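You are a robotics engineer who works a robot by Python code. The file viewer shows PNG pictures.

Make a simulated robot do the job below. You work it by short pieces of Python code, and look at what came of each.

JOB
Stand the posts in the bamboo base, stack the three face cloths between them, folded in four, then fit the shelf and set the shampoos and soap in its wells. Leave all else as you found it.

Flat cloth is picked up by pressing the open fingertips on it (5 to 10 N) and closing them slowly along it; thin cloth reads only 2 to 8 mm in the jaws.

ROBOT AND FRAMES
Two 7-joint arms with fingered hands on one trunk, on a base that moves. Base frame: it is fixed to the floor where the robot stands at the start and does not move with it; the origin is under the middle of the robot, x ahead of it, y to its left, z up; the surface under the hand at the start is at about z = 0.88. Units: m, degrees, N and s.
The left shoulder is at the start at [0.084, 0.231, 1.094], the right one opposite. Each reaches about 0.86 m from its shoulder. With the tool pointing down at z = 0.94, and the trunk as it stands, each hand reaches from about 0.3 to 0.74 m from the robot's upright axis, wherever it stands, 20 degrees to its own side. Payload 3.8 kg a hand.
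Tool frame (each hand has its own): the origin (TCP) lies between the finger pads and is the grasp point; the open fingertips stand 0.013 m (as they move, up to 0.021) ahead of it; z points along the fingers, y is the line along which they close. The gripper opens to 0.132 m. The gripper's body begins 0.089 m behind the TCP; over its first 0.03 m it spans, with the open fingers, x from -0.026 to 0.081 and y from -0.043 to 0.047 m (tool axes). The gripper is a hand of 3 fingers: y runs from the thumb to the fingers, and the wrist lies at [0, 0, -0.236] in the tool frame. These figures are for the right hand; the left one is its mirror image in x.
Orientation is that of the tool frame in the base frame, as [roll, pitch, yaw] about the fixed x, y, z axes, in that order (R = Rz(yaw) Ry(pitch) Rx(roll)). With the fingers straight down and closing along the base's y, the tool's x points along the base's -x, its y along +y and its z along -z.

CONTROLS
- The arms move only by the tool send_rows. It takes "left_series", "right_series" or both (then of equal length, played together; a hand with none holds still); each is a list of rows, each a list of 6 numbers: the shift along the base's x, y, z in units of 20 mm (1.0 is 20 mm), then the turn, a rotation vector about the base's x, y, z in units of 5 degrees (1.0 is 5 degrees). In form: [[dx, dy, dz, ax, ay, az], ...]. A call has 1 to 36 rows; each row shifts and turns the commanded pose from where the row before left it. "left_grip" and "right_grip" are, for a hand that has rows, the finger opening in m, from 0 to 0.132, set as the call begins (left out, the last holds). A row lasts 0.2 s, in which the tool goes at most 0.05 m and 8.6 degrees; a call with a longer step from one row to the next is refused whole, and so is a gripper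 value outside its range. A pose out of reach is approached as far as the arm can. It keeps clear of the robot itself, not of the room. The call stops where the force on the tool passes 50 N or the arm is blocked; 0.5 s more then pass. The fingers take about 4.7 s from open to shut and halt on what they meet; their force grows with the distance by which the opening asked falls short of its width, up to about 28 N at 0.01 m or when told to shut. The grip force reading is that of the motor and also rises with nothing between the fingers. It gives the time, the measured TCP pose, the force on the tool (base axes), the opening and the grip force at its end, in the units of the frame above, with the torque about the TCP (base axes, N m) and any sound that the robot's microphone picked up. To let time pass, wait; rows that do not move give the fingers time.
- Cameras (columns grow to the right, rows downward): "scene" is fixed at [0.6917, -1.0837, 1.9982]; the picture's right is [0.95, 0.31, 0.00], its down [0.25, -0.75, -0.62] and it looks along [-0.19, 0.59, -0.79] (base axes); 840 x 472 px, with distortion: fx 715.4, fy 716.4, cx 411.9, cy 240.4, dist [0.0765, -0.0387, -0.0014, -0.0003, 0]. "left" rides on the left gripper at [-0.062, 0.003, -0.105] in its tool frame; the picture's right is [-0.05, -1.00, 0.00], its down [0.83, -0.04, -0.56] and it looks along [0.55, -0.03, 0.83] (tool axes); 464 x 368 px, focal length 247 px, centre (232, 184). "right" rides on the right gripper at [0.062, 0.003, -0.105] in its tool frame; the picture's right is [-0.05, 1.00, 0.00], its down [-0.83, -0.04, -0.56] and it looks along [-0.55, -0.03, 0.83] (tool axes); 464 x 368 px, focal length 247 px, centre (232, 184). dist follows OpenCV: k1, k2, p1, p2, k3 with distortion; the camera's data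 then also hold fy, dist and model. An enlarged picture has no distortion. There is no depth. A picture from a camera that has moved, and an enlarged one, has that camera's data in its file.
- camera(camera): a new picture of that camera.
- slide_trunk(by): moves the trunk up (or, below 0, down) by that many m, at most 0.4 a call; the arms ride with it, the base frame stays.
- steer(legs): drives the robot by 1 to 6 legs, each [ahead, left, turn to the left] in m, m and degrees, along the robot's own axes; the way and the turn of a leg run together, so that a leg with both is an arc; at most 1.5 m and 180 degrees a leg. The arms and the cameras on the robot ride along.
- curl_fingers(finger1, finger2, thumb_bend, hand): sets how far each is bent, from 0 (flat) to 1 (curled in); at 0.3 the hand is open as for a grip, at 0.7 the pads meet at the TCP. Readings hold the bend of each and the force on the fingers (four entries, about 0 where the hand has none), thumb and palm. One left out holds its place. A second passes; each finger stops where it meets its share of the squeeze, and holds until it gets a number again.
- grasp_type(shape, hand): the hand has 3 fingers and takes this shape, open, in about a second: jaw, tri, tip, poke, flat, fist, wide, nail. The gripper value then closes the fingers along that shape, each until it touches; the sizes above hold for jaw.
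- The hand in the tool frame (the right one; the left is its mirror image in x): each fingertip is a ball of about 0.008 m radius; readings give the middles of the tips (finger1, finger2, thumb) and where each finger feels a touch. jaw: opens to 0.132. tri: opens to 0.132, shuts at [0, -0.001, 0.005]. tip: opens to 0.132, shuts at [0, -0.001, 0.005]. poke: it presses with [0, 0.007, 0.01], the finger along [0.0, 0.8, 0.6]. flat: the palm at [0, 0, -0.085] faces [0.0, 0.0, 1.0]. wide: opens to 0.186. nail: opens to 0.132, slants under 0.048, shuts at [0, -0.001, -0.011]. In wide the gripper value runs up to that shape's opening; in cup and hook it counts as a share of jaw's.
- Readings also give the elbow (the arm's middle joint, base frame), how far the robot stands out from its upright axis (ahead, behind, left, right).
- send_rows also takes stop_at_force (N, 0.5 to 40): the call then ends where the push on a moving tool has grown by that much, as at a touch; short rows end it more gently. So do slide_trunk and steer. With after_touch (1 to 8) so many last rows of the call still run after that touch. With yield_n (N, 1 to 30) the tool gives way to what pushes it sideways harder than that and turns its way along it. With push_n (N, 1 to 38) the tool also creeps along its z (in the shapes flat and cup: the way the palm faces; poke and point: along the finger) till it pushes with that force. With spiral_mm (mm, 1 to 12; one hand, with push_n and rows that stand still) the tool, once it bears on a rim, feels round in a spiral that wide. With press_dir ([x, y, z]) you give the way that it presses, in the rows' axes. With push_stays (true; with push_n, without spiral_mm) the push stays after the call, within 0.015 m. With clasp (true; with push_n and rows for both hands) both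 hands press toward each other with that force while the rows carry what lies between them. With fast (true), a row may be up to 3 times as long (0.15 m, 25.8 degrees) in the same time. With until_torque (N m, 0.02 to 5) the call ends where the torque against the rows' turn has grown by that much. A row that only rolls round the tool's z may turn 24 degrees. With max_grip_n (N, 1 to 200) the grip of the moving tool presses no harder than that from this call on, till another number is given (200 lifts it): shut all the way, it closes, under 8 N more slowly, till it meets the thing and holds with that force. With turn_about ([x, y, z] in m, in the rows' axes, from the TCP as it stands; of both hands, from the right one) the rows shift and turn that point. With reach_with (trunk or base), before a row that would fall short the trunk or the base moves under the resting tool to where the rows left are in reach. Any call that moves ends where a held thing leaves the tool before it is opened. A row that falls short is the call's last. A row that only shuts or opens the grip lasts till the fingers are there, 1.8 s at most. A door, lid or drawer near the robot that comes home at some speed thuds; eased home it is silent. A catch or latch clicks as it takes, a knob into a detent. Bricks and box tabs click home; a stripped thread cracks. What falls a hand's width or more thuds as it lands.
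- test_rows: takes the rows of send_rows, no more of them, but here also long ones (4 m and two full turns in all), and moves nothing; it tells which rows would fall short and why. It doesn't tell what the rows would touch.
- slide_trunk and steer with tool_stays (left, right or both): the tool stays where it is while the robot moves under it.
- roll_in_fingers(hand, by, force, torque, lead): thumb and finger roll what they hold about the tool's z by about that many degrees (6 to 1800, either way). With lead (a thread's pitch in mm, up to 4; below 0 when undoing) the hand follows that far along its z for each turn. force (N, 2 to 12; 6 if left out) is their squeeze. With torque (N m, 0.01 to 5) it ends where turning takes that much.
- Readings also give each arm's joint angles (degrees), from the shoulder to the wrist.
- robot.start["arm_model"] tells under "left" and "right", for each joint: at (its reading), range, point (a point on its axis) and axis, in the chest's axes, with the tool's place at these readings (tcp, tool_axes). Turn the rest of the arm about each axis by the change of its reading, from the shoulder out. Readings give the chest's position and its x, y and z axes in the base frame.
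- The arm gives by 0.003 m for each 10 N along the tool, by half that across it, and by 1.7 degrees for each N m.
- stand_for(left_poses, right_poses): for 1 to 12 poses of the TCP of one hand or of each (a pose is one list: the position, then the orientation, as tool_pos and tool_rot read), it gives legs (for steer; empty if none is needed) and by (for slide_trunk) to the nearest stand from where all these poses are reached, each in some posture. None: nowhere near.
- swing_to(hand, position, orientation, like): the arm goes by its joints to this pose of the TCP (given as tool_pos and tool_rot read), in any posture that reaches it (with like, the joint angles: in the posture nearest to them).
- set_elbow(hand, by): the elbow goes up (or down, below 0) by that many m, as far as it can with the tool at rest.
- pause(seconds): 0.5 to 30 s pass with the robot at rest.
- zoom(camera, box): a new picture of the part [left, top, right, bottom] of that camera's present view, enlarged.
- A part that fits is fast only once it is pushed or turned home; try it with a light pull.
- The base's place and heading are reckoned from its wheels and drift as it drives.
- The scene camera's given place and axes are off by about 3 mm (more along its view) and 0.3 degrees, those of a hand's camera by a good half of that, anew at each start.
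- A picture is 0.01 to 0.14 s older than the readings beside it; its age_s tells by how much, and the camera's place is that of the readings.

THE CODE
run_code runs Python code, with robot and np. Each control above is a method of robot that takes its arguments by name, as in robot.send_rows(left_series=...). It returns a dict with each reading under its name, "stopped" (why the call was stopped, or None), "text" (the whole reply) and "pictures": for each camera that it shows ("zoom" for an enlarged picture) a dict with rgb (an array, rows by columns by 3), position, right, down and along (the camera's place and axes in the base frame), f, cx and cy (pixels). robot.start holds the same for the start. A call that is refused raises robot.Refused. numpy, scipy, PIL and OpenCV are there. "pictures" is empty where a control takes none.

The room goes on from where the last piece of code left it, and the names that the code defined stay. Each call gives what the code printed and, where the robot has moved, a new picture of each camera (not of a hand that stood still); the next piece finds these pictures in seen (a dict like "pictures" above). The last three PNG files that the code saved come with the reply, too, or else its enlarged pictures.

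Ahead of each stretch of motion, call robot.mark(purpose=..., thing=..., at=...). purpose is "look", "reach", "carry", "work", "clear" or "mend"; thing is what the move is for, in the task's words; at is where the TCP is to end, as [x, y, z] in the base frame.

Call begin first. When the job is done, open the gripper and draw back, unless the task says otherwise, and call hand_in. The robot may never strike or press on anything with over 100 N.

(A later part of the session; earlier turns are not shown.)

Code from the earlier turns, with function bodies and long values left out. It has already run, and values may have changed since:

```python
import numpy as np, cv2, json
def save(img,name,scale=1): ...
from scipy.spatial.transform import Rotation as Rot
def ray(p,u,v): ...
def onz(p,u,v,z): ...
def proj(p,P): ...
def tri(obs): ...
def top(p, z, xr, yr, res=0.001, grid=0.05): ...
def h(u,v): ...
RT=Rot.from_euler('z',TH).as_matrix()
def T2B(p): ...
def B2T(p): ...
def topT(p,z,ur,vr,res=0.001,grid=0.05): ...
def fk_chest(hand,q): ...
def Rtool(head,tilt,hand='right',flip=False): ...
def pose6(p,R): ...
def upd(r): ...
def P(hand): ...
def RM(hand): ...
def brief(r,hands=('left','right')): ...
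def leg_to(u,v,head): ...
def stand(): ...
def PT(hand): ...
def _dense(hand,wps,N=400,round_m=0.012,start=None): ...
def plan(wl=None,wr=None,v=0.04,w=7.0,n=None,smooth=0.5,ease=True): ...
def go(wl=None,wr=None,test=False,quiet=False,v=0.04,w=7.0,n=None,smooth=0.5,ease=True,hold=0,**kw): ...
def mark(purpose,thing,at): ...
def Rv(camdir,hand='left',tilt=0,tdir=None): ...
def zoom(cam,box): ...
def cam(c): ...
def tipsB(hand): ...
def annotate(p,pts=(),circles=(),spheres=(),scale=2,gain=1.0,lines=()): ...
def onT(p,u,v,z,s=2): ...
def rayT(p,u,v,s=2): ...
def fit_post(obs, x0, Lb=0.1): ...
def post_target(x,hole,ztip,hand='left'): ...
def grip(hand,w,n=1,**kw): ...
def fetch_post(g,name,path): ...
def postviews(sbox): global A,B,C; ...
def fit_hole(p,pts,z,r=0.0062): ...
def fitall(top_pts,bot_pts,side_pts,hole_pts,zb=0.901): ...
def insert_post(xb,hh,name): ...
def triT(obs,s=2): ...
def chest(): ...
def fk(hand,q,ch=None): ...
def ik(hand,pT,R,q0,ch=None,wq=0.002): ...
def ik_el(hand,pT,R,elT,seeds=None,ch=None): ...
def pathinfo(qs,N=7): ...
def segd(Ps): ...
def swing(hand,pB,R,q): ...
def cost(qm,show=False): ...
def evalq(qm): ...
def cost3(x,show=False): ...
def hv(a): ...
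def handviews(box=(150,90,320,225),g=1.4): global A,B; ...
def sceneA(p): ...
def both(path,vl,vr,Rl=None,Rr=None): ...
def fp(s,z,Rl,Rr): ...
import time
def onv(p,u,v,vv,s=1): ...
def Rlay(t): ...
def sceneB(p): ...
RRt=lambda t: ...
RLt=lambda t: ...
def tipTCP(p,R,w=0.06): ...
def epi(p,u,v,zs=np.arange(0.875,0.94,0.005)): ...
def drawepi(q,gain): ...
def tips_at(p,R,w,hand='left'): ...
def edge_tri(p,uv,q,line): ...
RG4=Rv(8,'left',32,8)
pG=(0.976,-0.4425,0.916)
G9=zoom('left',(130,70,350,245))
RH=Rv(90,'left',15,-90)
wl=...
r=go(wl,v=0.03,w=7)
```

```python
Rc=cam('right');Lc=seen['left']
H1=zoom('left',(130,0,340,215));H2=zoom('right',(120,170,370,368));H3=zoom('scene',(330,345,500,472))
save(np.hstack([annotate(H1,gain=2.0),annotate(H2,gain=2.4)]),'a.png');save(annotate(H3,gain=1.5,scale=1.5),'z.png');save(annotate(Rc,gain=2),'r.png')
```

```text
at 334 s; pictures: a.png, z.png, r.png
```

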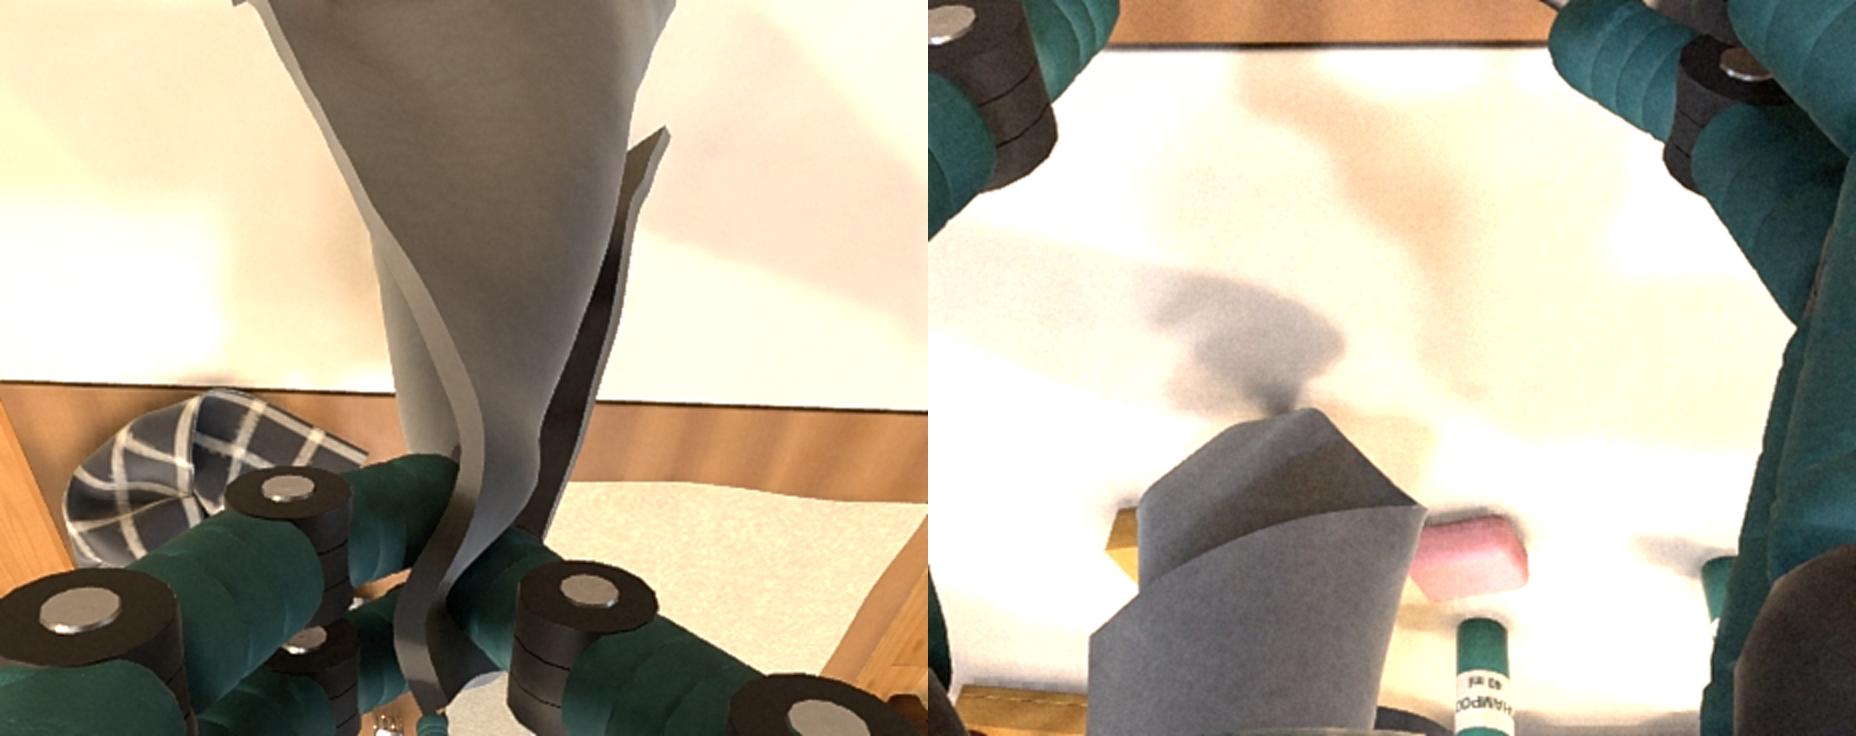

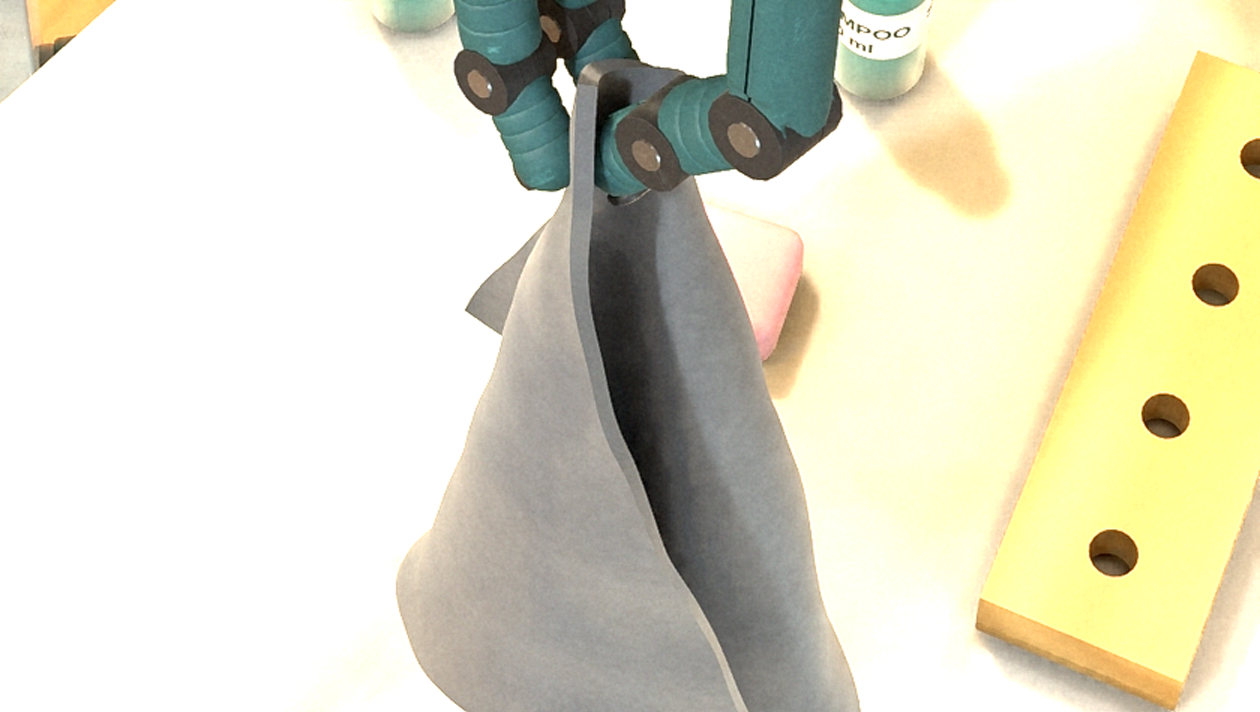

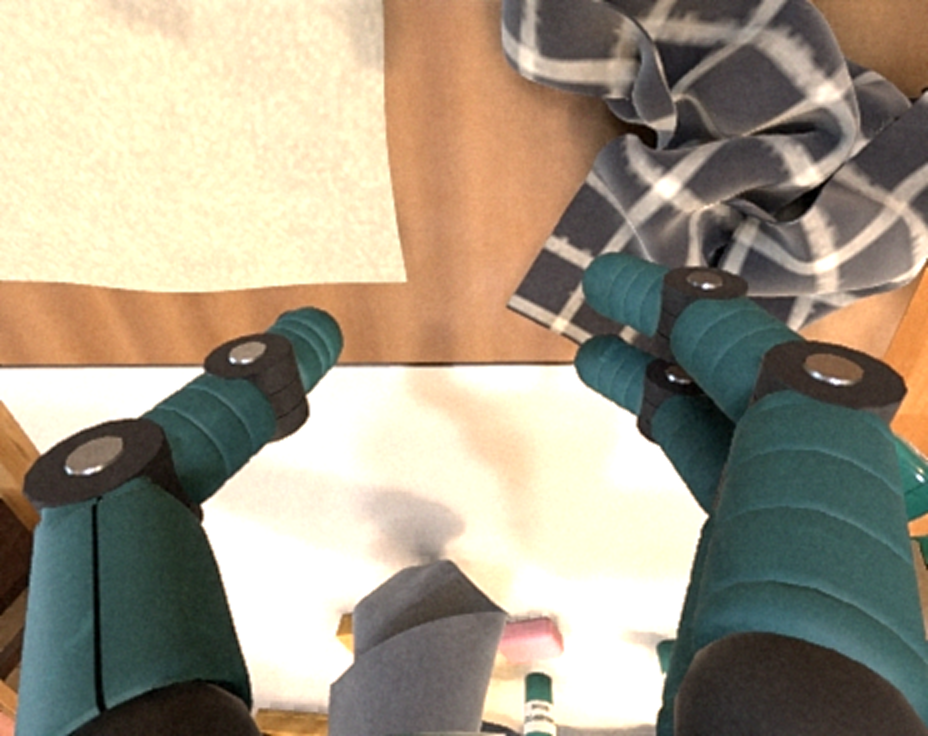

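```python
print('C',triT([(H1,666,128),(H2,1090-928,635)]))
print('B',triT([(H1,235,2),(sceneA(H3),466*2/1.5,310*2/1.5)]))
print('flute',[ (z,onT(H2,1425-928,510,z)) for z in (0.92,0.94,0.96,0.98)])
print('flute scene',[ (z,onT(sceneA(H3),400,590,z,1.5)) for z in (0.92,0.94,0.96,0.98)])
print('bottom',[ (z,onT(H2,1310-928,408,z)) for z in (0.885,0.90,0.92)])
def edge_tri2(p,uv,q,line):
    return edge_tri(p,uv,q,line)
Ls=[(x*2/1.5,y*2/1.5) for x,y in [(582,250),(595,370),(635,480),(668,560),(710,635),(745,710)]]
for uv in [(640,200),(622,290),(598,390)]: print(uv,edge_tri(H1,uv,sceneA(H3),Ls))
```

```text
C (array([ 0.8581, -0.3995,  0.9936]), [1.3, 1.3])
B (array([ 0.7206, -0.3723,  0.9976]), [0.8, 0.8])
flute [(0.92, array([ 0.7425, -0.3631,  0.92  ])), (0.94, array([ 0.742, -0.398,  0.94 ])), (0.96, array([ 0.7416, -0.4328,  0.96  ])), (0.98, array([ 0.7412, -0.4677,  0.98  ]))]
flute scene [(0.92, array([ 0.7367, -0.4196,  0.92  ])), (0.94, array([ 0.7429, -0.4248,  0.94  ])), (0.96, array([ 0.7492, -0.43  ,  0.96  ])), (0.98, array([ 0.7554, -0.4352,  0.98  ]))]
bottom [(0.885, array([ 0.7953, -0.3804,  0.885 ])), (0.9, array([ 0.792, -0.402,  0.9  ])), (0.92, array([ 0.7874, -0.4307,  0.92  ]))]
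(640, 200) (array([ 0.8462, -0.4093,  1.0263]), 0.0)
(622, 290) (array([ 0.8363, -0.415 ,  1.0737]), 0.0)
(598, 390) (array([ 0.8259, -0.4191,  1.1177]), 0.1)
at 334 s; pictures: none, as the robot has not moved
```

```python
RH2=Rv(-20,'left',6,160)
RC=Rv(-70,'right',55,110)
zC=(RT.T@RC)[:,2]
Cexp=np.array([0.707,-0.452,0.995])
pre=Cexp-0.075*zC;print(pre)
wl=[((0.765,-0.39,1.217),Rv(35,'left',10,-145)),((0.74,-0.39,1.217),RH2)]
wr=[((0.74,-0.61,1.05),Rv(-80,'right',28,100)),(tuple(pre),RC)]
r=go(wl,wr,test=True,v=0.03,w=7)
```

```text
[ 0.728  -0.5097  1.038 ]
18 rows; right hand would fall short: row 6, 7, 8, 9, 11, 15 (row 6: the arm is stretched; short by 0.003 m and 2.0 degrees; no clear posture reaches the last pose from here; it does with the base 0.1 m ahead and 0.0 to the left; it does with the tool turned by [-1.0, -17.0, -25.0] degrees about the base axes; with reach_with the robot looks for a place from which the rows are in reach)
left fingertips at the last pose, as now bent (base frame): [[0.526, -0.665, 1.211], [0.509, -0.648, 1.213], [0.51, -0.664, 1.214]]
right fingertips at the last pose, as now bent (base frame): [[0.417, -0.763, 1.025], [0.418, -0.749, 1.045], [0.494, -0.763, 1.036]]
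at 338 s; pictures: scene
```

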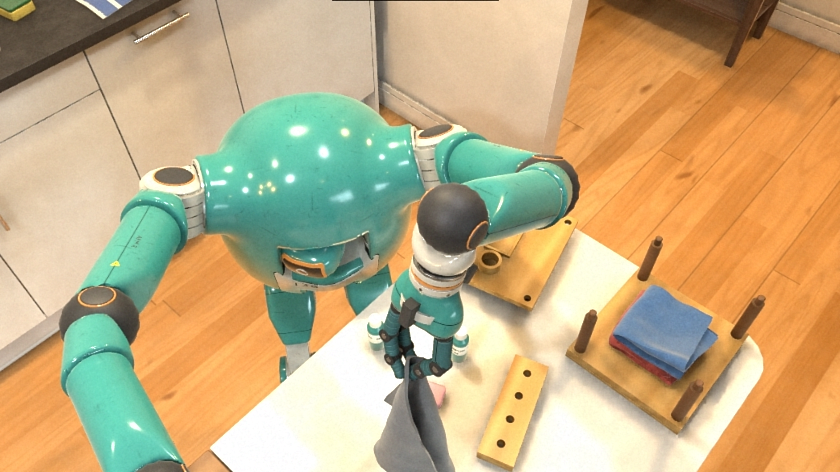

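```python
RH2=Rv(-32,'left',6,148)
RC=Rv(-88,'right',52,92)
zC=(RT.T@RC)[:,2]
Cexp=np.array([0.69,-0.442,0.995])
pre=Cexp-0.075*zC;print(pre)
wl=[((0.762,-0.39,1.217),Rv(29,'left',10,-151)),((0.735,-0.39,1.217),RH2)]
wr=[((0.715,-0.60,1.05),Rv(-89,'right',26,88)),(tuple(pre),RC)]
r=go(wl,wr,test=True,v=0.03,w=7)
if 'every row' in r['text']:
    mark('reach','grey face cloth',Cexp)
    r=go(wl,wr,v=0.03,w=7,right_grip=0.045)
```

```text
[ 0.6921 -0.5011  1.0412]
20 rows; every row is in reach
left fingertips at the last pose, as now bent (base frame): [[0.52, -0.665, 1.211], [0.507, -0.645, 1.212], [0.505, -0.661, 1.213]]
right fingertips at the last pose, as now bent (base frame): [[0.389, -0.73, 1.029], [0.395, -0.715, 1.047], [0.463, -0.752, 1.039]]
t 341.9 stopped: None
  left T [ 0.7355 -0.3907  1.2172] z [-0.091  0.049 -0.995] y [ 0.531  0.847 -0.007] F [ 0.2 -0.1 -0.5] M [0.05 0.02 0.03] w 0.0 g 27.8 q [162.5, 34.6, -105.7, 43.4, -39.3, 115.4, -43.4]
  right T [ 0.6921 -0.5011  1.0419] z [-0.029  0.785 -0.618] y [-0.999 -0.034  0.003] F [-0.3  0.1 -0.7] M [ 0.1  -0.03 -0.07] w 0.0447 g 0.2 q [116.9, 56.2, -70.6, 64.2, -32.6, 97.1, 7.3]
at 342 s; pictures: scene, right, left
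```

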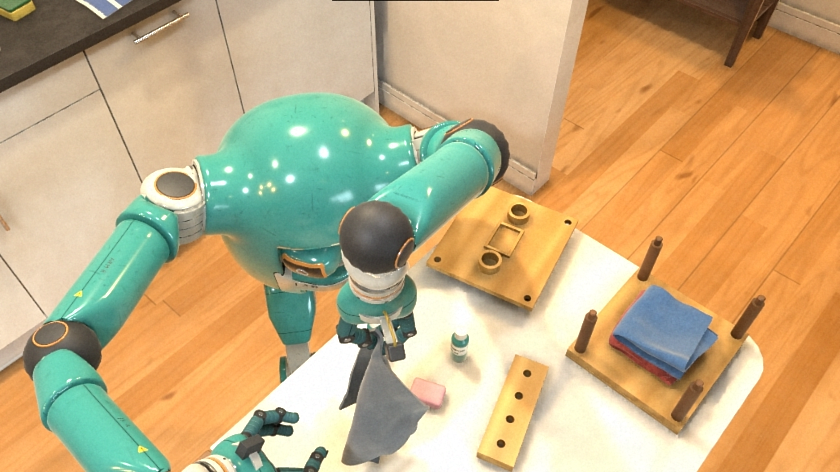

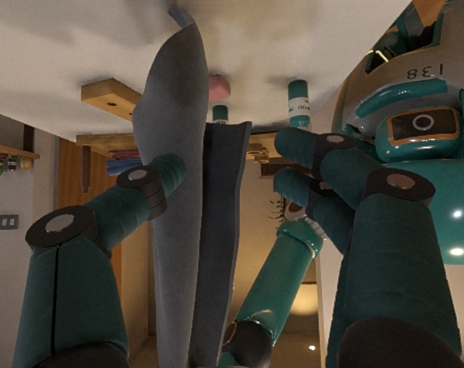

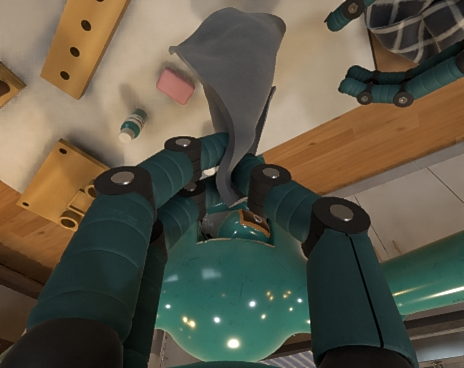

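```python
time.sleep(2.0)
H1=zoom('left',(160,0,330,135));H2=zoom('right',(130,60,330,220));H3=zoom('scene',(270,345,450,472))
save(np.hstack([annotate(H1,gain=2.0),annotate(H2,gain=2.6)]),'a.png');save(annotate(H3,gain=1.3,scale=1.5),'z.png')
```

```text
at 344 s; pictures: a.png, z.png
```

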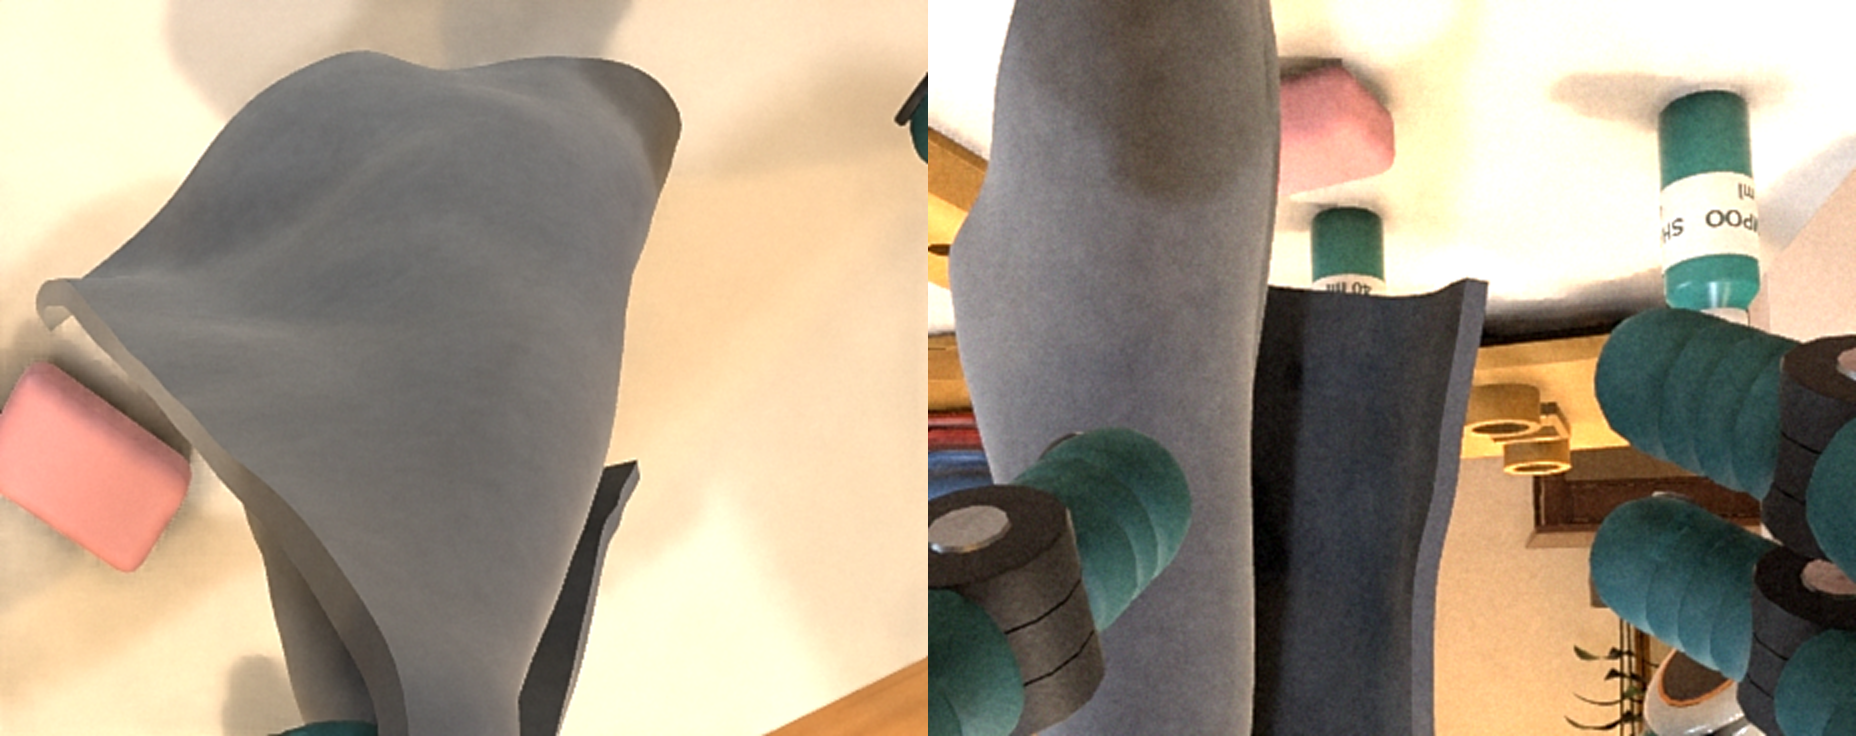

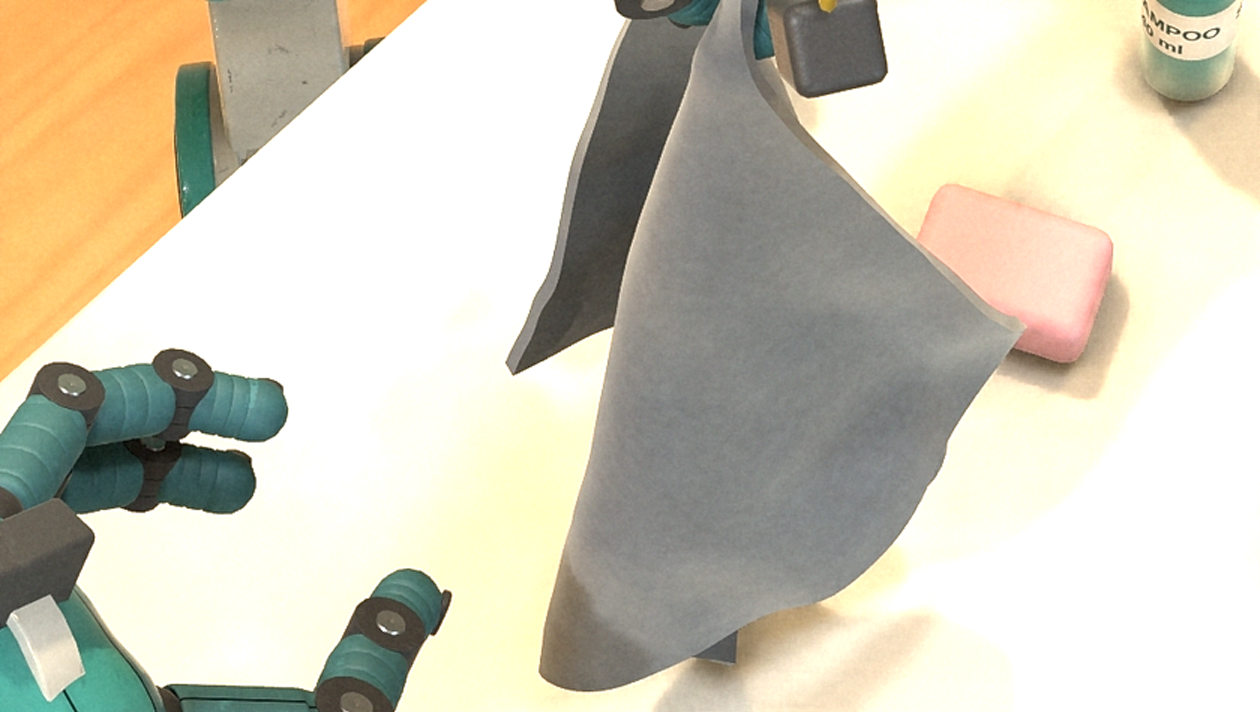

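```python
k=2/1.5;H3s=sceneA(H3)
print('C',triT([(H1,637,466),(H2,1477-928,281),(H3s,510*k,368*k)]),triT([(H2,1477-928,281),(H3s,510*k,368*k)]))
Lsc=[(x*k,y*k) for x,y in [(510,368),(550,270),(570,190),(595,110),(625,20)]]
for uv in [(1462-928,380),(1440-928,500),(1425-928,620)]: print('edge up',edge_tri(H2,uv,H3s,Lsc))
Lsd=[(x*k,y*k) for x,y in [(515,374),(560,348),(612,327)]]
for uv in [(1440-928,290),(1400-928,296),(1350-928,294),(1300-928,289)]: print('edge down',edge_tri(H2,uv,H3s,Lsd))
print('other flute',triT([(H1,672,105),(H3s,545*k,675*k)]))
```

```text
C (array([ 0.6776, -0.4279,  0.9924]), [2.9, 1.5, 2.5]) (array([ 0.6772, -0.4309,  0.9943]), [0.5, 0.5])
edge up (array([ 0.6798, -0.4258,  1.0105]), 0.0)
edge up (array([ 0.6846, -0.4243,  1.0313]), 0.0)
edge up (array([ 0.6881, -0.42  ,  1.0521]), 0.0)
edge down (array([ 0.6825, -0.4168,  0.9912]), 0.0)
edge down (array([ 0.6884, -0.4032,  0.9882]), 1.4)
edge down (array([ 0.694 , -0.4051,  0.99  ]), 6.0)
edge down (array([ 0.6993, -0.4077,  0.9918]), 10.6)
other flute (array([ 0.727 , -0.4672,  0.9289]), [4.2, 4.2])
at 344 s; pictures: none, as the robot has not moved
```

```python
RC=Rv(-126,'right',55,54)
zC=(RT.T@RC)[:,2]
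pin=np.array([0.688,-0.4085,1.0104]);tcpC=pin-0.005*zC
pre=tcpC-0.045*np.array([0.40,0.84,-0.37]);print(tcpC,pre)
go(None,[(tuple(pre),RC),(tuple(tcpC),RC)],test=True,v=0.02,w=6)
r=go(None,[(tuple(pre),RC)],v=0.02,w=6,right_grip=0.028)
H2=zoom('right',(130,60,330,220));H3=zoom('scene',(270,345,450,472))
save(annotate(H2,gain=2.6,pts=[T2B(pin),T2B((0.677,-0.4305,0.994))]),'a.png');save(annotate(sceneA(H3),gain=1.3,scale=1.5,pts=[T2B(pin),T2B((0.677,-0.4305,0.994))]),'z.png')
```

```text
[ 0.6856 -0.4118  1.0133] [ 0.6676 -0.4496  1.0299]
11 rows; every row is in reach
right fingertips at the last pose, as now bent (base frame): [[0.439, -0.632, 1.0], [0.452, -0.625, 1.019], [0.475, -0.683, 1.01]]
t 346.5 stopped: None
  right T [ 0.6677 -0.4493  1.0294] z [ 0.484  0.664 -0.571] y [-0.81   0.587 -0.004] F [ 0.   0.2 -0.5] M [ 0.05 -0.04  0.  ] w 0.0281 g 0.0 q [114.7, 81.7, -74.6, 113.4, -40.8, 45.0, 44.9]
at 346 s; pictures: scene, right, a.png, z.png
```

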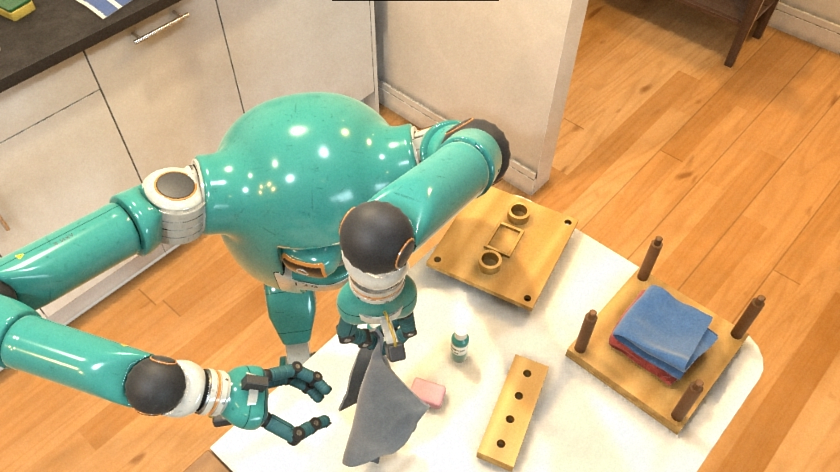

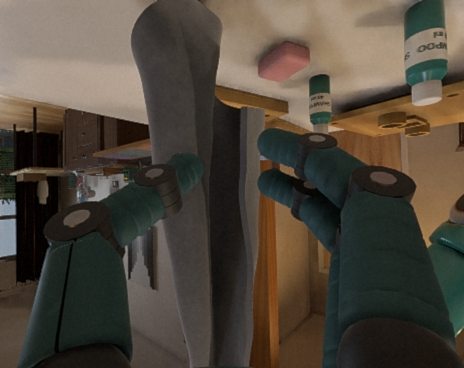

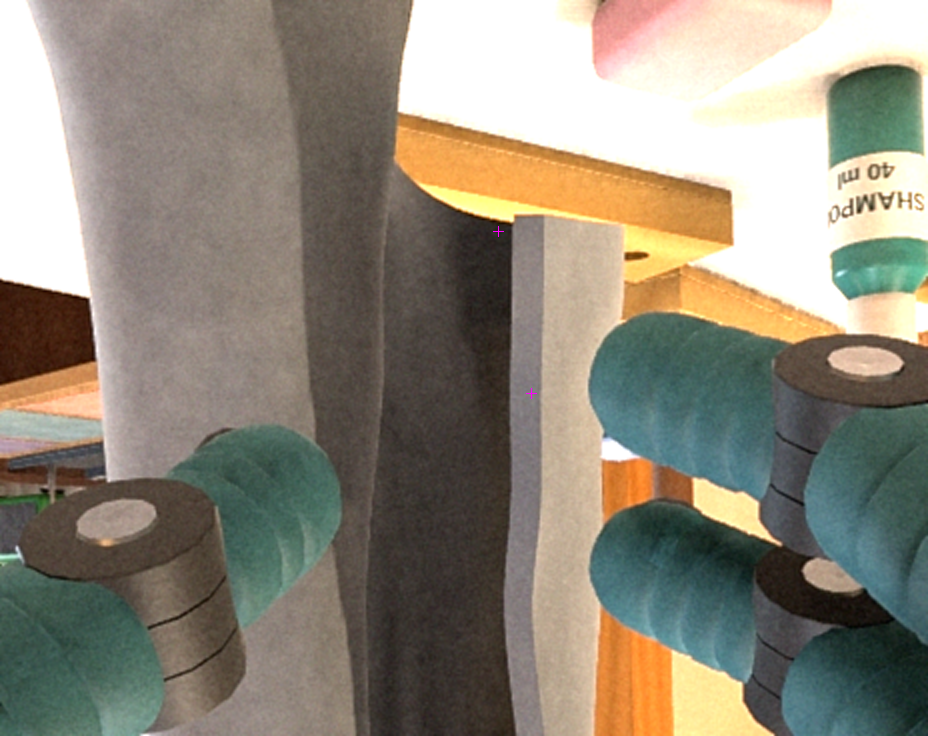

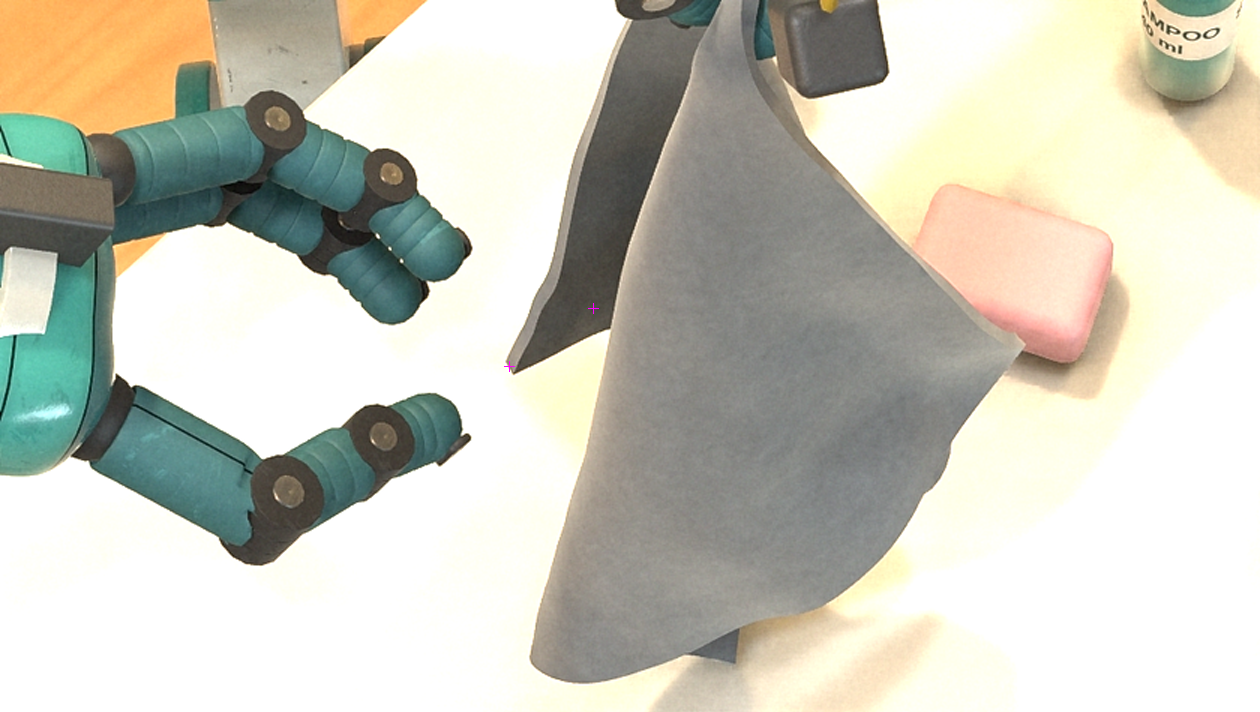

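```python
yC=(RT.T@RC)[:,1]
tg=tcpC+0.006*yC+np.array([0,0,-0.002])
r=go(None,[(tuple(tg),RC)],v=0.012)
H2=zoom('right',(130,90,330,250));H3=zoom('scene',(270,345,450,472))
save(annotate(H2,gain=2.6),'a.png');save(annotate(H3,gain=1.3,scale=1.5),'z.png')
```

```text
t 347.9 stopped: None
  right T [ 0.6803 -0.408   1.0115] z [ 0.482  0.664 -0.572] y [-0.811  0.586 -0.003] F [-0.1  0.1 -0.5] M [ 0.07 -0.06  0.  ] w 0.0281 g 0.1 q [116.4, 76.7, -77.7, 116.7, -47.3, 38.2, 52.2]
at 348 s; pictures: scene, right, a.png, z.png
```

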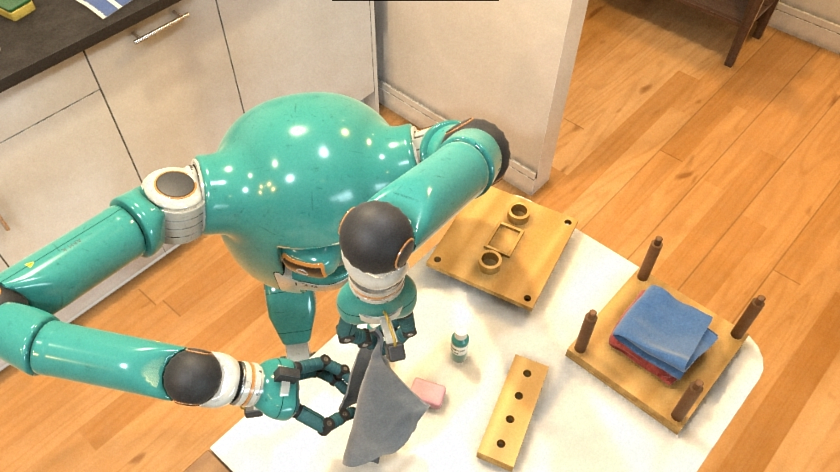

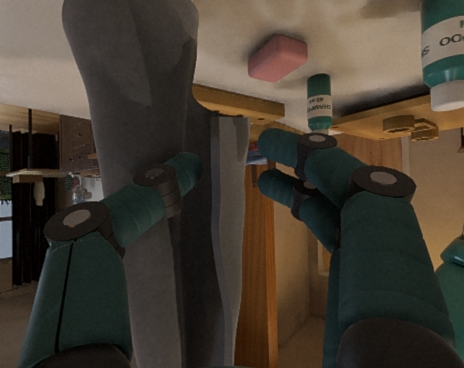

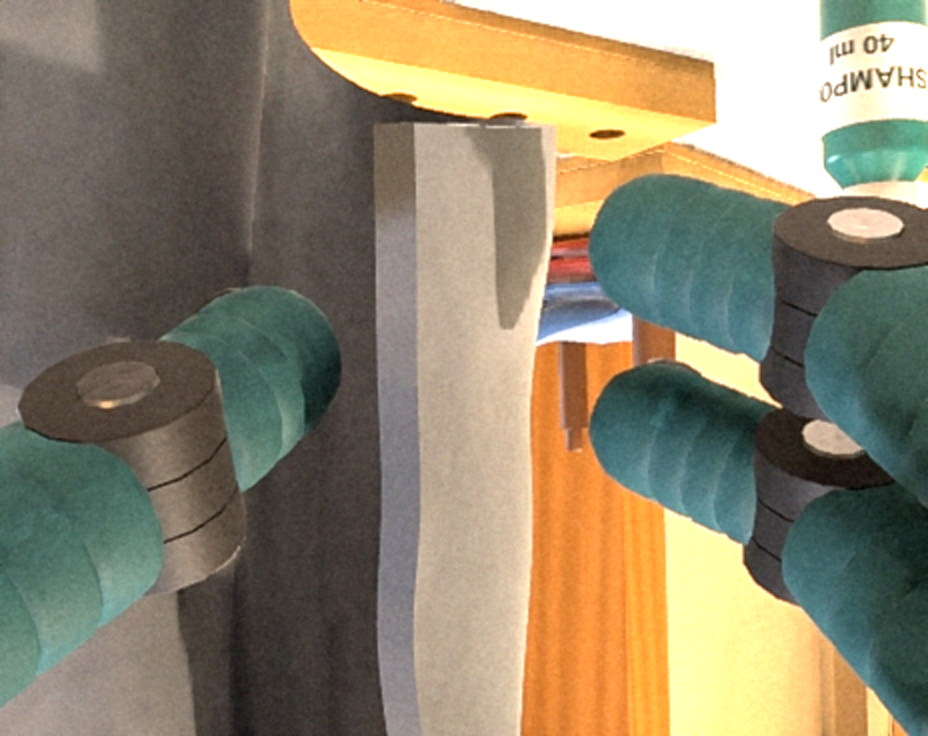

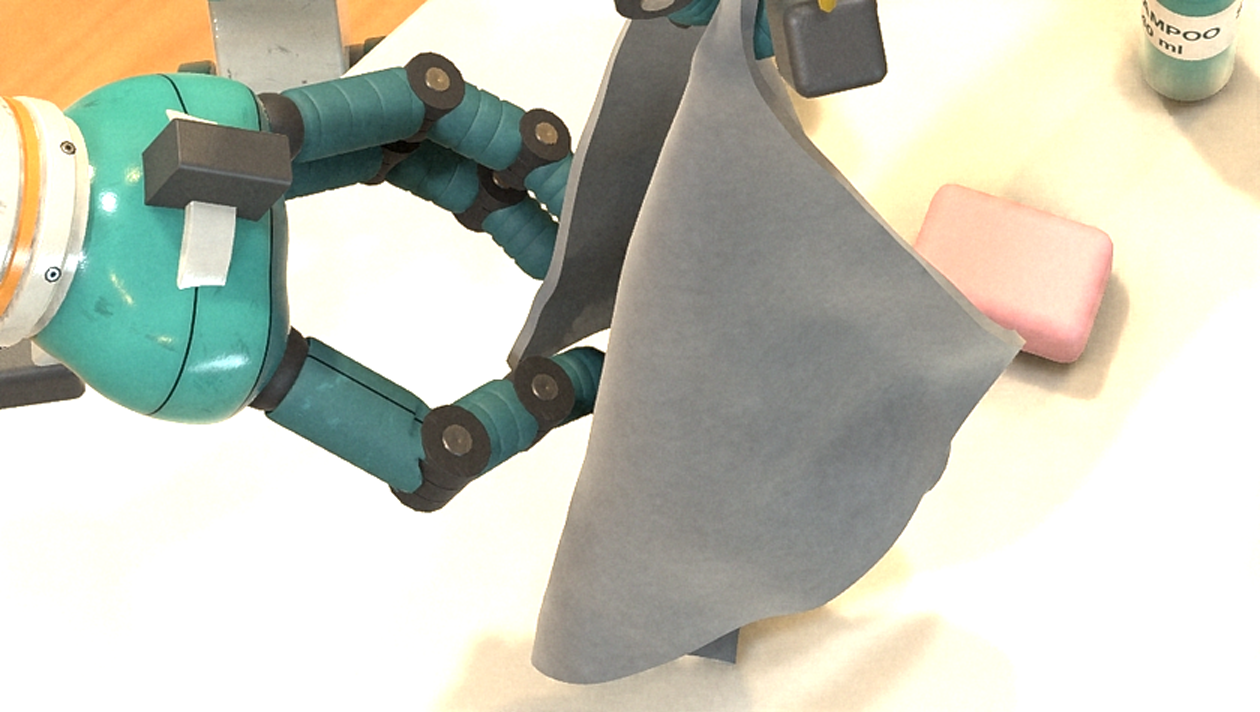

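```python
r=upd(robot.send_rows(right_series=[[0]*6]*2,right_grip=0.0));brief(r,['right']);print(r['right_fingertips'])
H2=zoom('right',(130,90,330,250));save(annotate(H2,gain=2.6),'a.png')
RLa=Rv(90,'left',17,-35);RRa=Rv(-90,'right',29,20)
wl=[((0.765,-0.372,1.205),Rv(10,'left',6,-110)),((0.80,-0.355,1.18),Rv(50,'left',12,-60)),((0.84,-0.347,1.15),RLa)]
wr=[((0.725,-0.478,1.048),Rv(-114,'right',47,48)),((0.782,-0.53,1.10),Rv(-102,'right',38,36)),((0.84,-0.549,1.15),RRa)]
print([np.linalg.norm(np.array(a[0])-b[0]) for a,b in zip(wl,wr)])
r=go(wl,wr,test=True,v=0.03,w=7)
```

```text
t 350.1 stopped: None
  right T [ 0.6803 -0.4083  1.0116] z [ 0.482  0.664 -0.572] y [-0.811  0.586 -0.003] F [-0.2  0.1 -0.3] M [ 0.06 -0.06 -0.01] w 0.0 g 28.1 q [116.4, 76.7, -77.7, 116.7, -47.3, 38.3, 52.2]
[[0.0122, 0.0032, 0.0061], [-0.0119, 0.0028, 0.0061], [0.0003, -0.0081, 0.0049]]
[np.float64(0.19361043360315064), np.float64(0.19325889371514055), np.float64(0.20200000000000007)]
20 rows; every row is in reach
left fingertips at the last pose, as now bent (base frame): [[0.626, -0.65, 1.142], [0.617, -0.672, 1.146], [0.631, -0.665, 1.148]]
right fingertips at the last pose, as now bent (base frame): [[0.537, -0.855, 1.141], [0.546, -0.833, 1.145], [0.55, -0.849, 1.148]]
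at 350 s; pictures: scene, right, a.png
```

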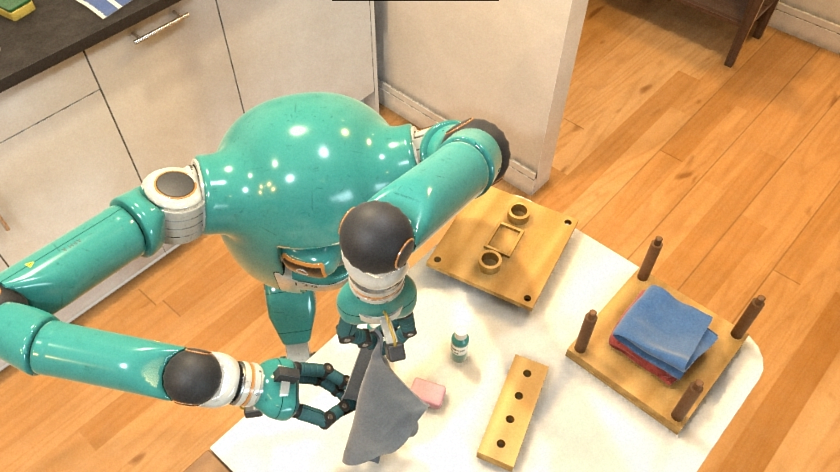

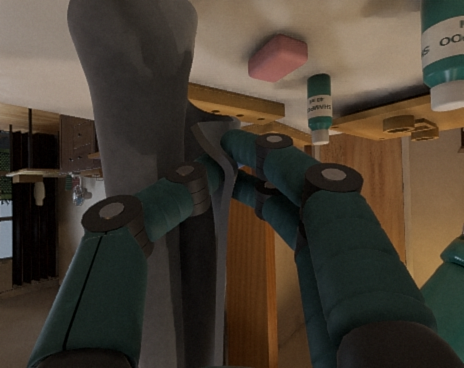

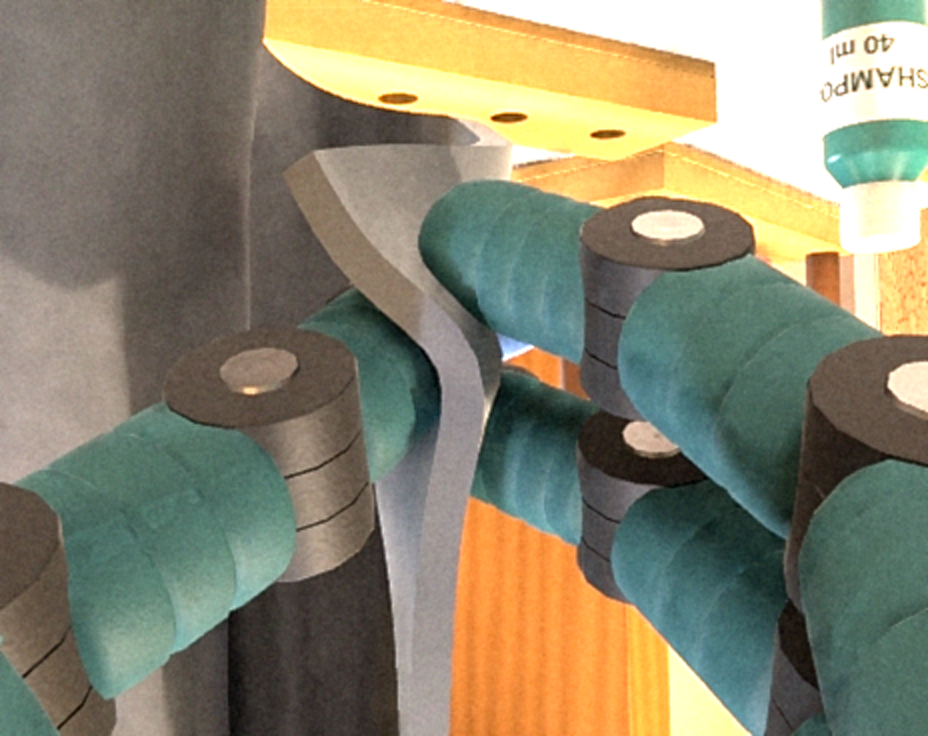

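```python
mark('work','grey face cloth',wl[-1][0])
r=go(wl,wr,v=0.03,w=7)
```

```text
t 354.9 stopped: None
  left T [ 0.8405 -0.3472  1.1503] z [ 0.235 -0.166 -0.958] y [-0.972 -0.016 -0.235] F [-0.1 -0.3  0. ] M [-0.08 -0.02 -0.07] w 0.0 g 28.0 q [155.2, 60.5, -95.5, 82.0, -66.7, 92.4, 86.2]
  right T [ 0.84   -0.5489  1.1489] z [ 0.455  0.167 -0.875] y [-0.89   0.047 -0.453] F [ 0.   1.1 -0.6] M [-0.03 -0.   -0.01] w 0.0 g 28.0 q [141.0, 42.3, -81.0, 45.3, -64.0, 83.6, 4.1]
at 355 s; pictures: scene, right, left
```

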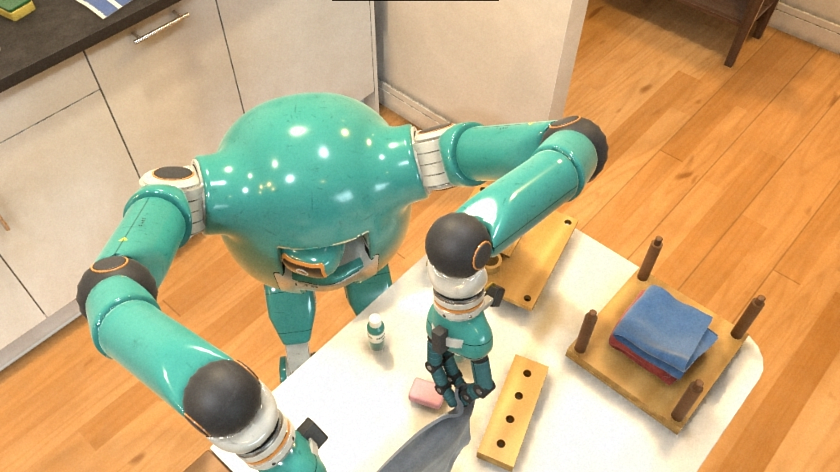

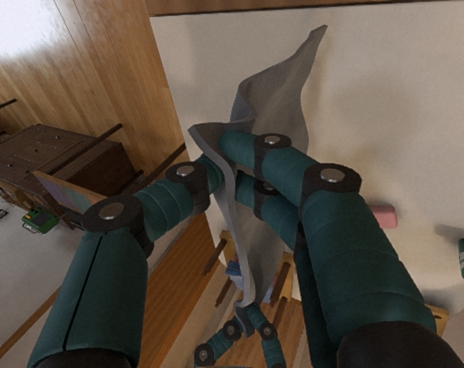

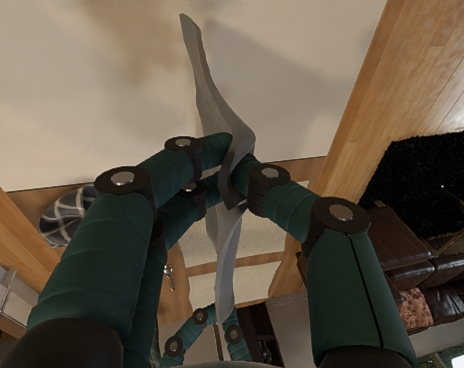

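```python
print(onT(seen['left'],182,15,0.915,1),onT(seen['right'],326,26,0.915,1))
mark('work','grey face cloth',(0.69,-0.346,1.068))
wl=[((0.83,-0.346,1.106),Rv(90,'left',17,-35)),((0.78,-0.346,1.092),Rv(90,'left',16,-42)),((0.69,-0.346,1.068),Rv(90,'left',14,-55))]
wr=[((0.83,-0.550,1.106),Rv(-90,'right',27,22)),((0.78,-0.550,1.092),Rv(-90,'right',22,28)),((0.69,-0.550,1.068),Rv(-90,'right',14,50))]
go(wl,wr,test=True,v=0.018)
r=go(wl,wr,v=0.018)
```

```text
[ 0.838 -0.324  0.915] [ 0.8445 -0.5594  0.915 ]
13 rows; every row is in reach
left fingertips at the last pose, as now bent (base frame): [[0.488, -0.587, 1.06], [0.48, -0.609, 1.064], [0.493, -0.601, 1.065]]
right fingertips at the last pose, as now bent (base frame): [[0.398, -0.794, 1.06], [0.408, -0.773, 1.065], [0.412, -0.788, 1.065]]
t 357.9 stopped: None
  left T [ 0.6896 -0.3459  1.0688] z [ 0.142 -0.195 -0.97 ] y [-0.99  -0.018 -0.142] F [ 0.2 -0.7 -0.1] M [-0.04  0.   -0.06] w 0.0 g 28.2 q [152.7, 61.5, -88.9, 112.2, -64.3, 81.9, 115.8]
  right T [ 0.69   -0.55    1.0679] z [ 0.162  0.182 -0.97 ] y [-0.987  0.015 -0.162] F [-0.   1.3 -0.7] M [-0.04 -0.03 -0.01] w 0.0 g 28.4 q [136.2, 63.2, -82.1, 82.4, -60.0, 90.2, 17.6]
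at 358 s; pictures: scene, right, left
```

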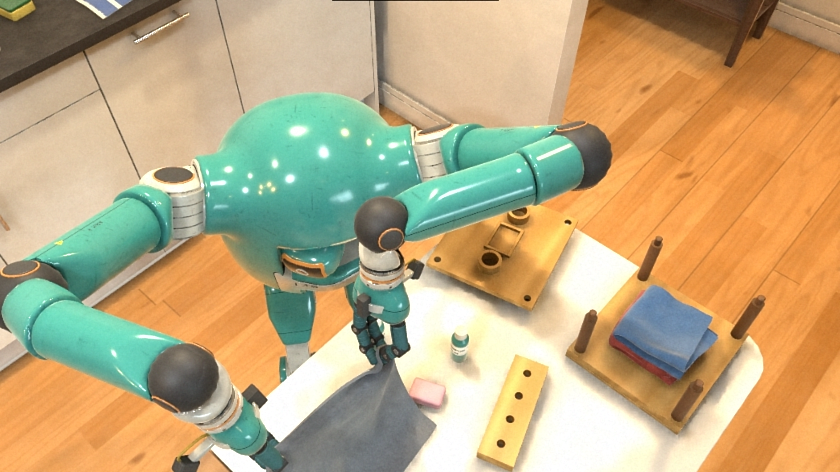

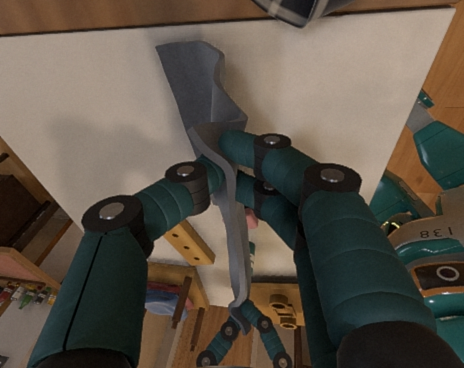

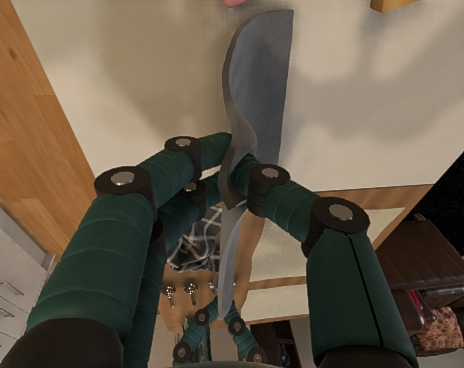

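```python
cl=onT(seen['left'],293,10,0.882,1);cr=onT(seen['right'],156,46,0.882,1);print(cl,cr)
RLb=lambda f: Rot.from_rotvec(T2B([0,-1,0])*np.radians(f)).as_matrix()@Rv(90,'left',11,-90)
RRb=lambda f: Rot.from_rotvec(T2B([0,-1,0])*np.radians(f)).as_matrix()@Rv(-90,'right',11,90)
print((RT.T@RLb(10))[:,2])
pts=[(0.64,1.02,5),(0.605,0.955,0),(0.645,0.968,-3),(0.69,0.955,-8),(0.722,0.932,-12)]
wl=[((u,-0.346,z),RLb(f)) for u,z,f in pts];wr=[((u,-0.550,z),RRb(f)) for u,z,f in pts]
r=go(wl,wr,test=True,v=0.016)
```

```text
[ 0.7716 -0.3117  0.882 ] [ 0.8012 -0.5562  0.882 ]
[ 0.1705 -0.1908 -0.9667]
19 rows; every row is in reach
left fingertips at the last pose, as now bent (base frame): [[0.515, -0.599, 0.925], [0.508, -0.622, 0.928], [0.521, -0.615, 0.926]]
right fingertips at the last pose, as now bent (base frame): [[0.426, -0.806, 0.925], [0.436, -0.785, 0.93], [0.44, -0.8, 0.926]]
at 358 s; pictures: scene
```

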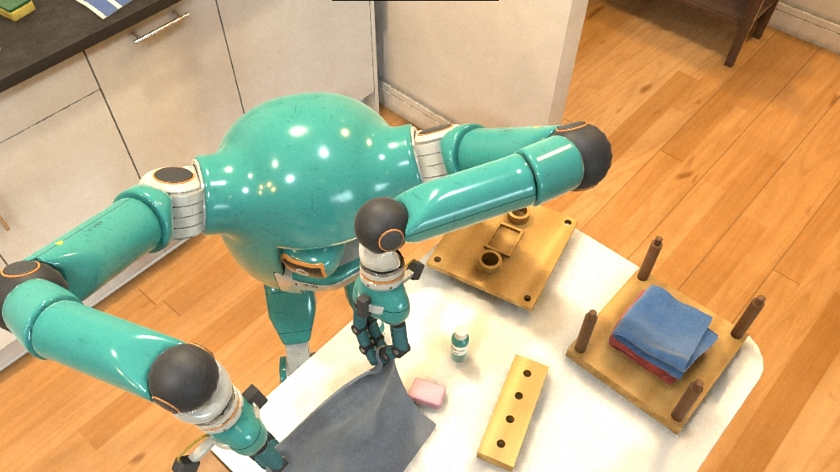

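```python
e=(cl-cr)[:2];e/=np.linalg.norm(e);d=np.array([e[1],-e[0]]);ang=np.degrees(np.arctan2(d[1],d[0]));print(ang)
bl=cl[:2]-0.022*e;br=cr[:2]+0.022*e
Rz=lambda a:Rot.from_euler('z',a,degrees=True).as_matrix()
def WL(s,z,f): return ((*(bl+s*d),z),Rz(ang)@RLb(f))
def WR(s,z,f): return ((*(br+s*d),z),Rz(ang)@RRb(f))
pts=[(-0.14,1.02,5),(-0.178,0.955,0),(-0.135,0.968,-3),(-0.09,0.955,-7),(-0.055,0.932,-10)]
wl=[WL(s,z,f) for s,z,f in pts];wr=[WR(s,z,max(f,-4)) for s,z,f in pts]
r=go(wl,wr,test=True,v=0.016)
if 'every row' in r['text']:
    mark('work','grey face cloth',wl[-1][0])
    r=go(wl,wr,v=0.016)
```

```text
6.890142774842863
20 rows; every row is in reach
left fingertips at the last pose, as now bent (base frame): [[0.514, -0.593, 0.925], [0.51, -0.616, 0.928], [0.522, -0.608, 0.926]]
right fingertips at the last pose, as now bent (base frame): [[0.451, -0.808, 0.924], [0.459, -0.786, 0.93], [0.465, -0.8, 0.927]]
t 362.8 stopped: None
  left T [ 0.7201 -0.34    0.9311] z [-0.144 -0.216 -0.966] y [-0.978 -0.119  0.172] F [ 0.4 -0.6  0. ] M [-0.01  0.02 -0.04] w 0.0 g 27.9 q [132.4, 67.0, -93.2, 113.5, -66.3, 65.6, 111.8]
  right T [ 0.7446 -0.5413  0.9319] z [-0.095  0.179 -0.979] y [-0.99  -0.122  0.074] F [-0.2  0.8 -0.6] M [-0.   -0.04 -0.03] w 0.0 g 28.1 q [126.1, 42.6, -88.5, 59.8, -62.4, 93.0, 3.1]
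at 363 s; pictures: scene, right, left
```

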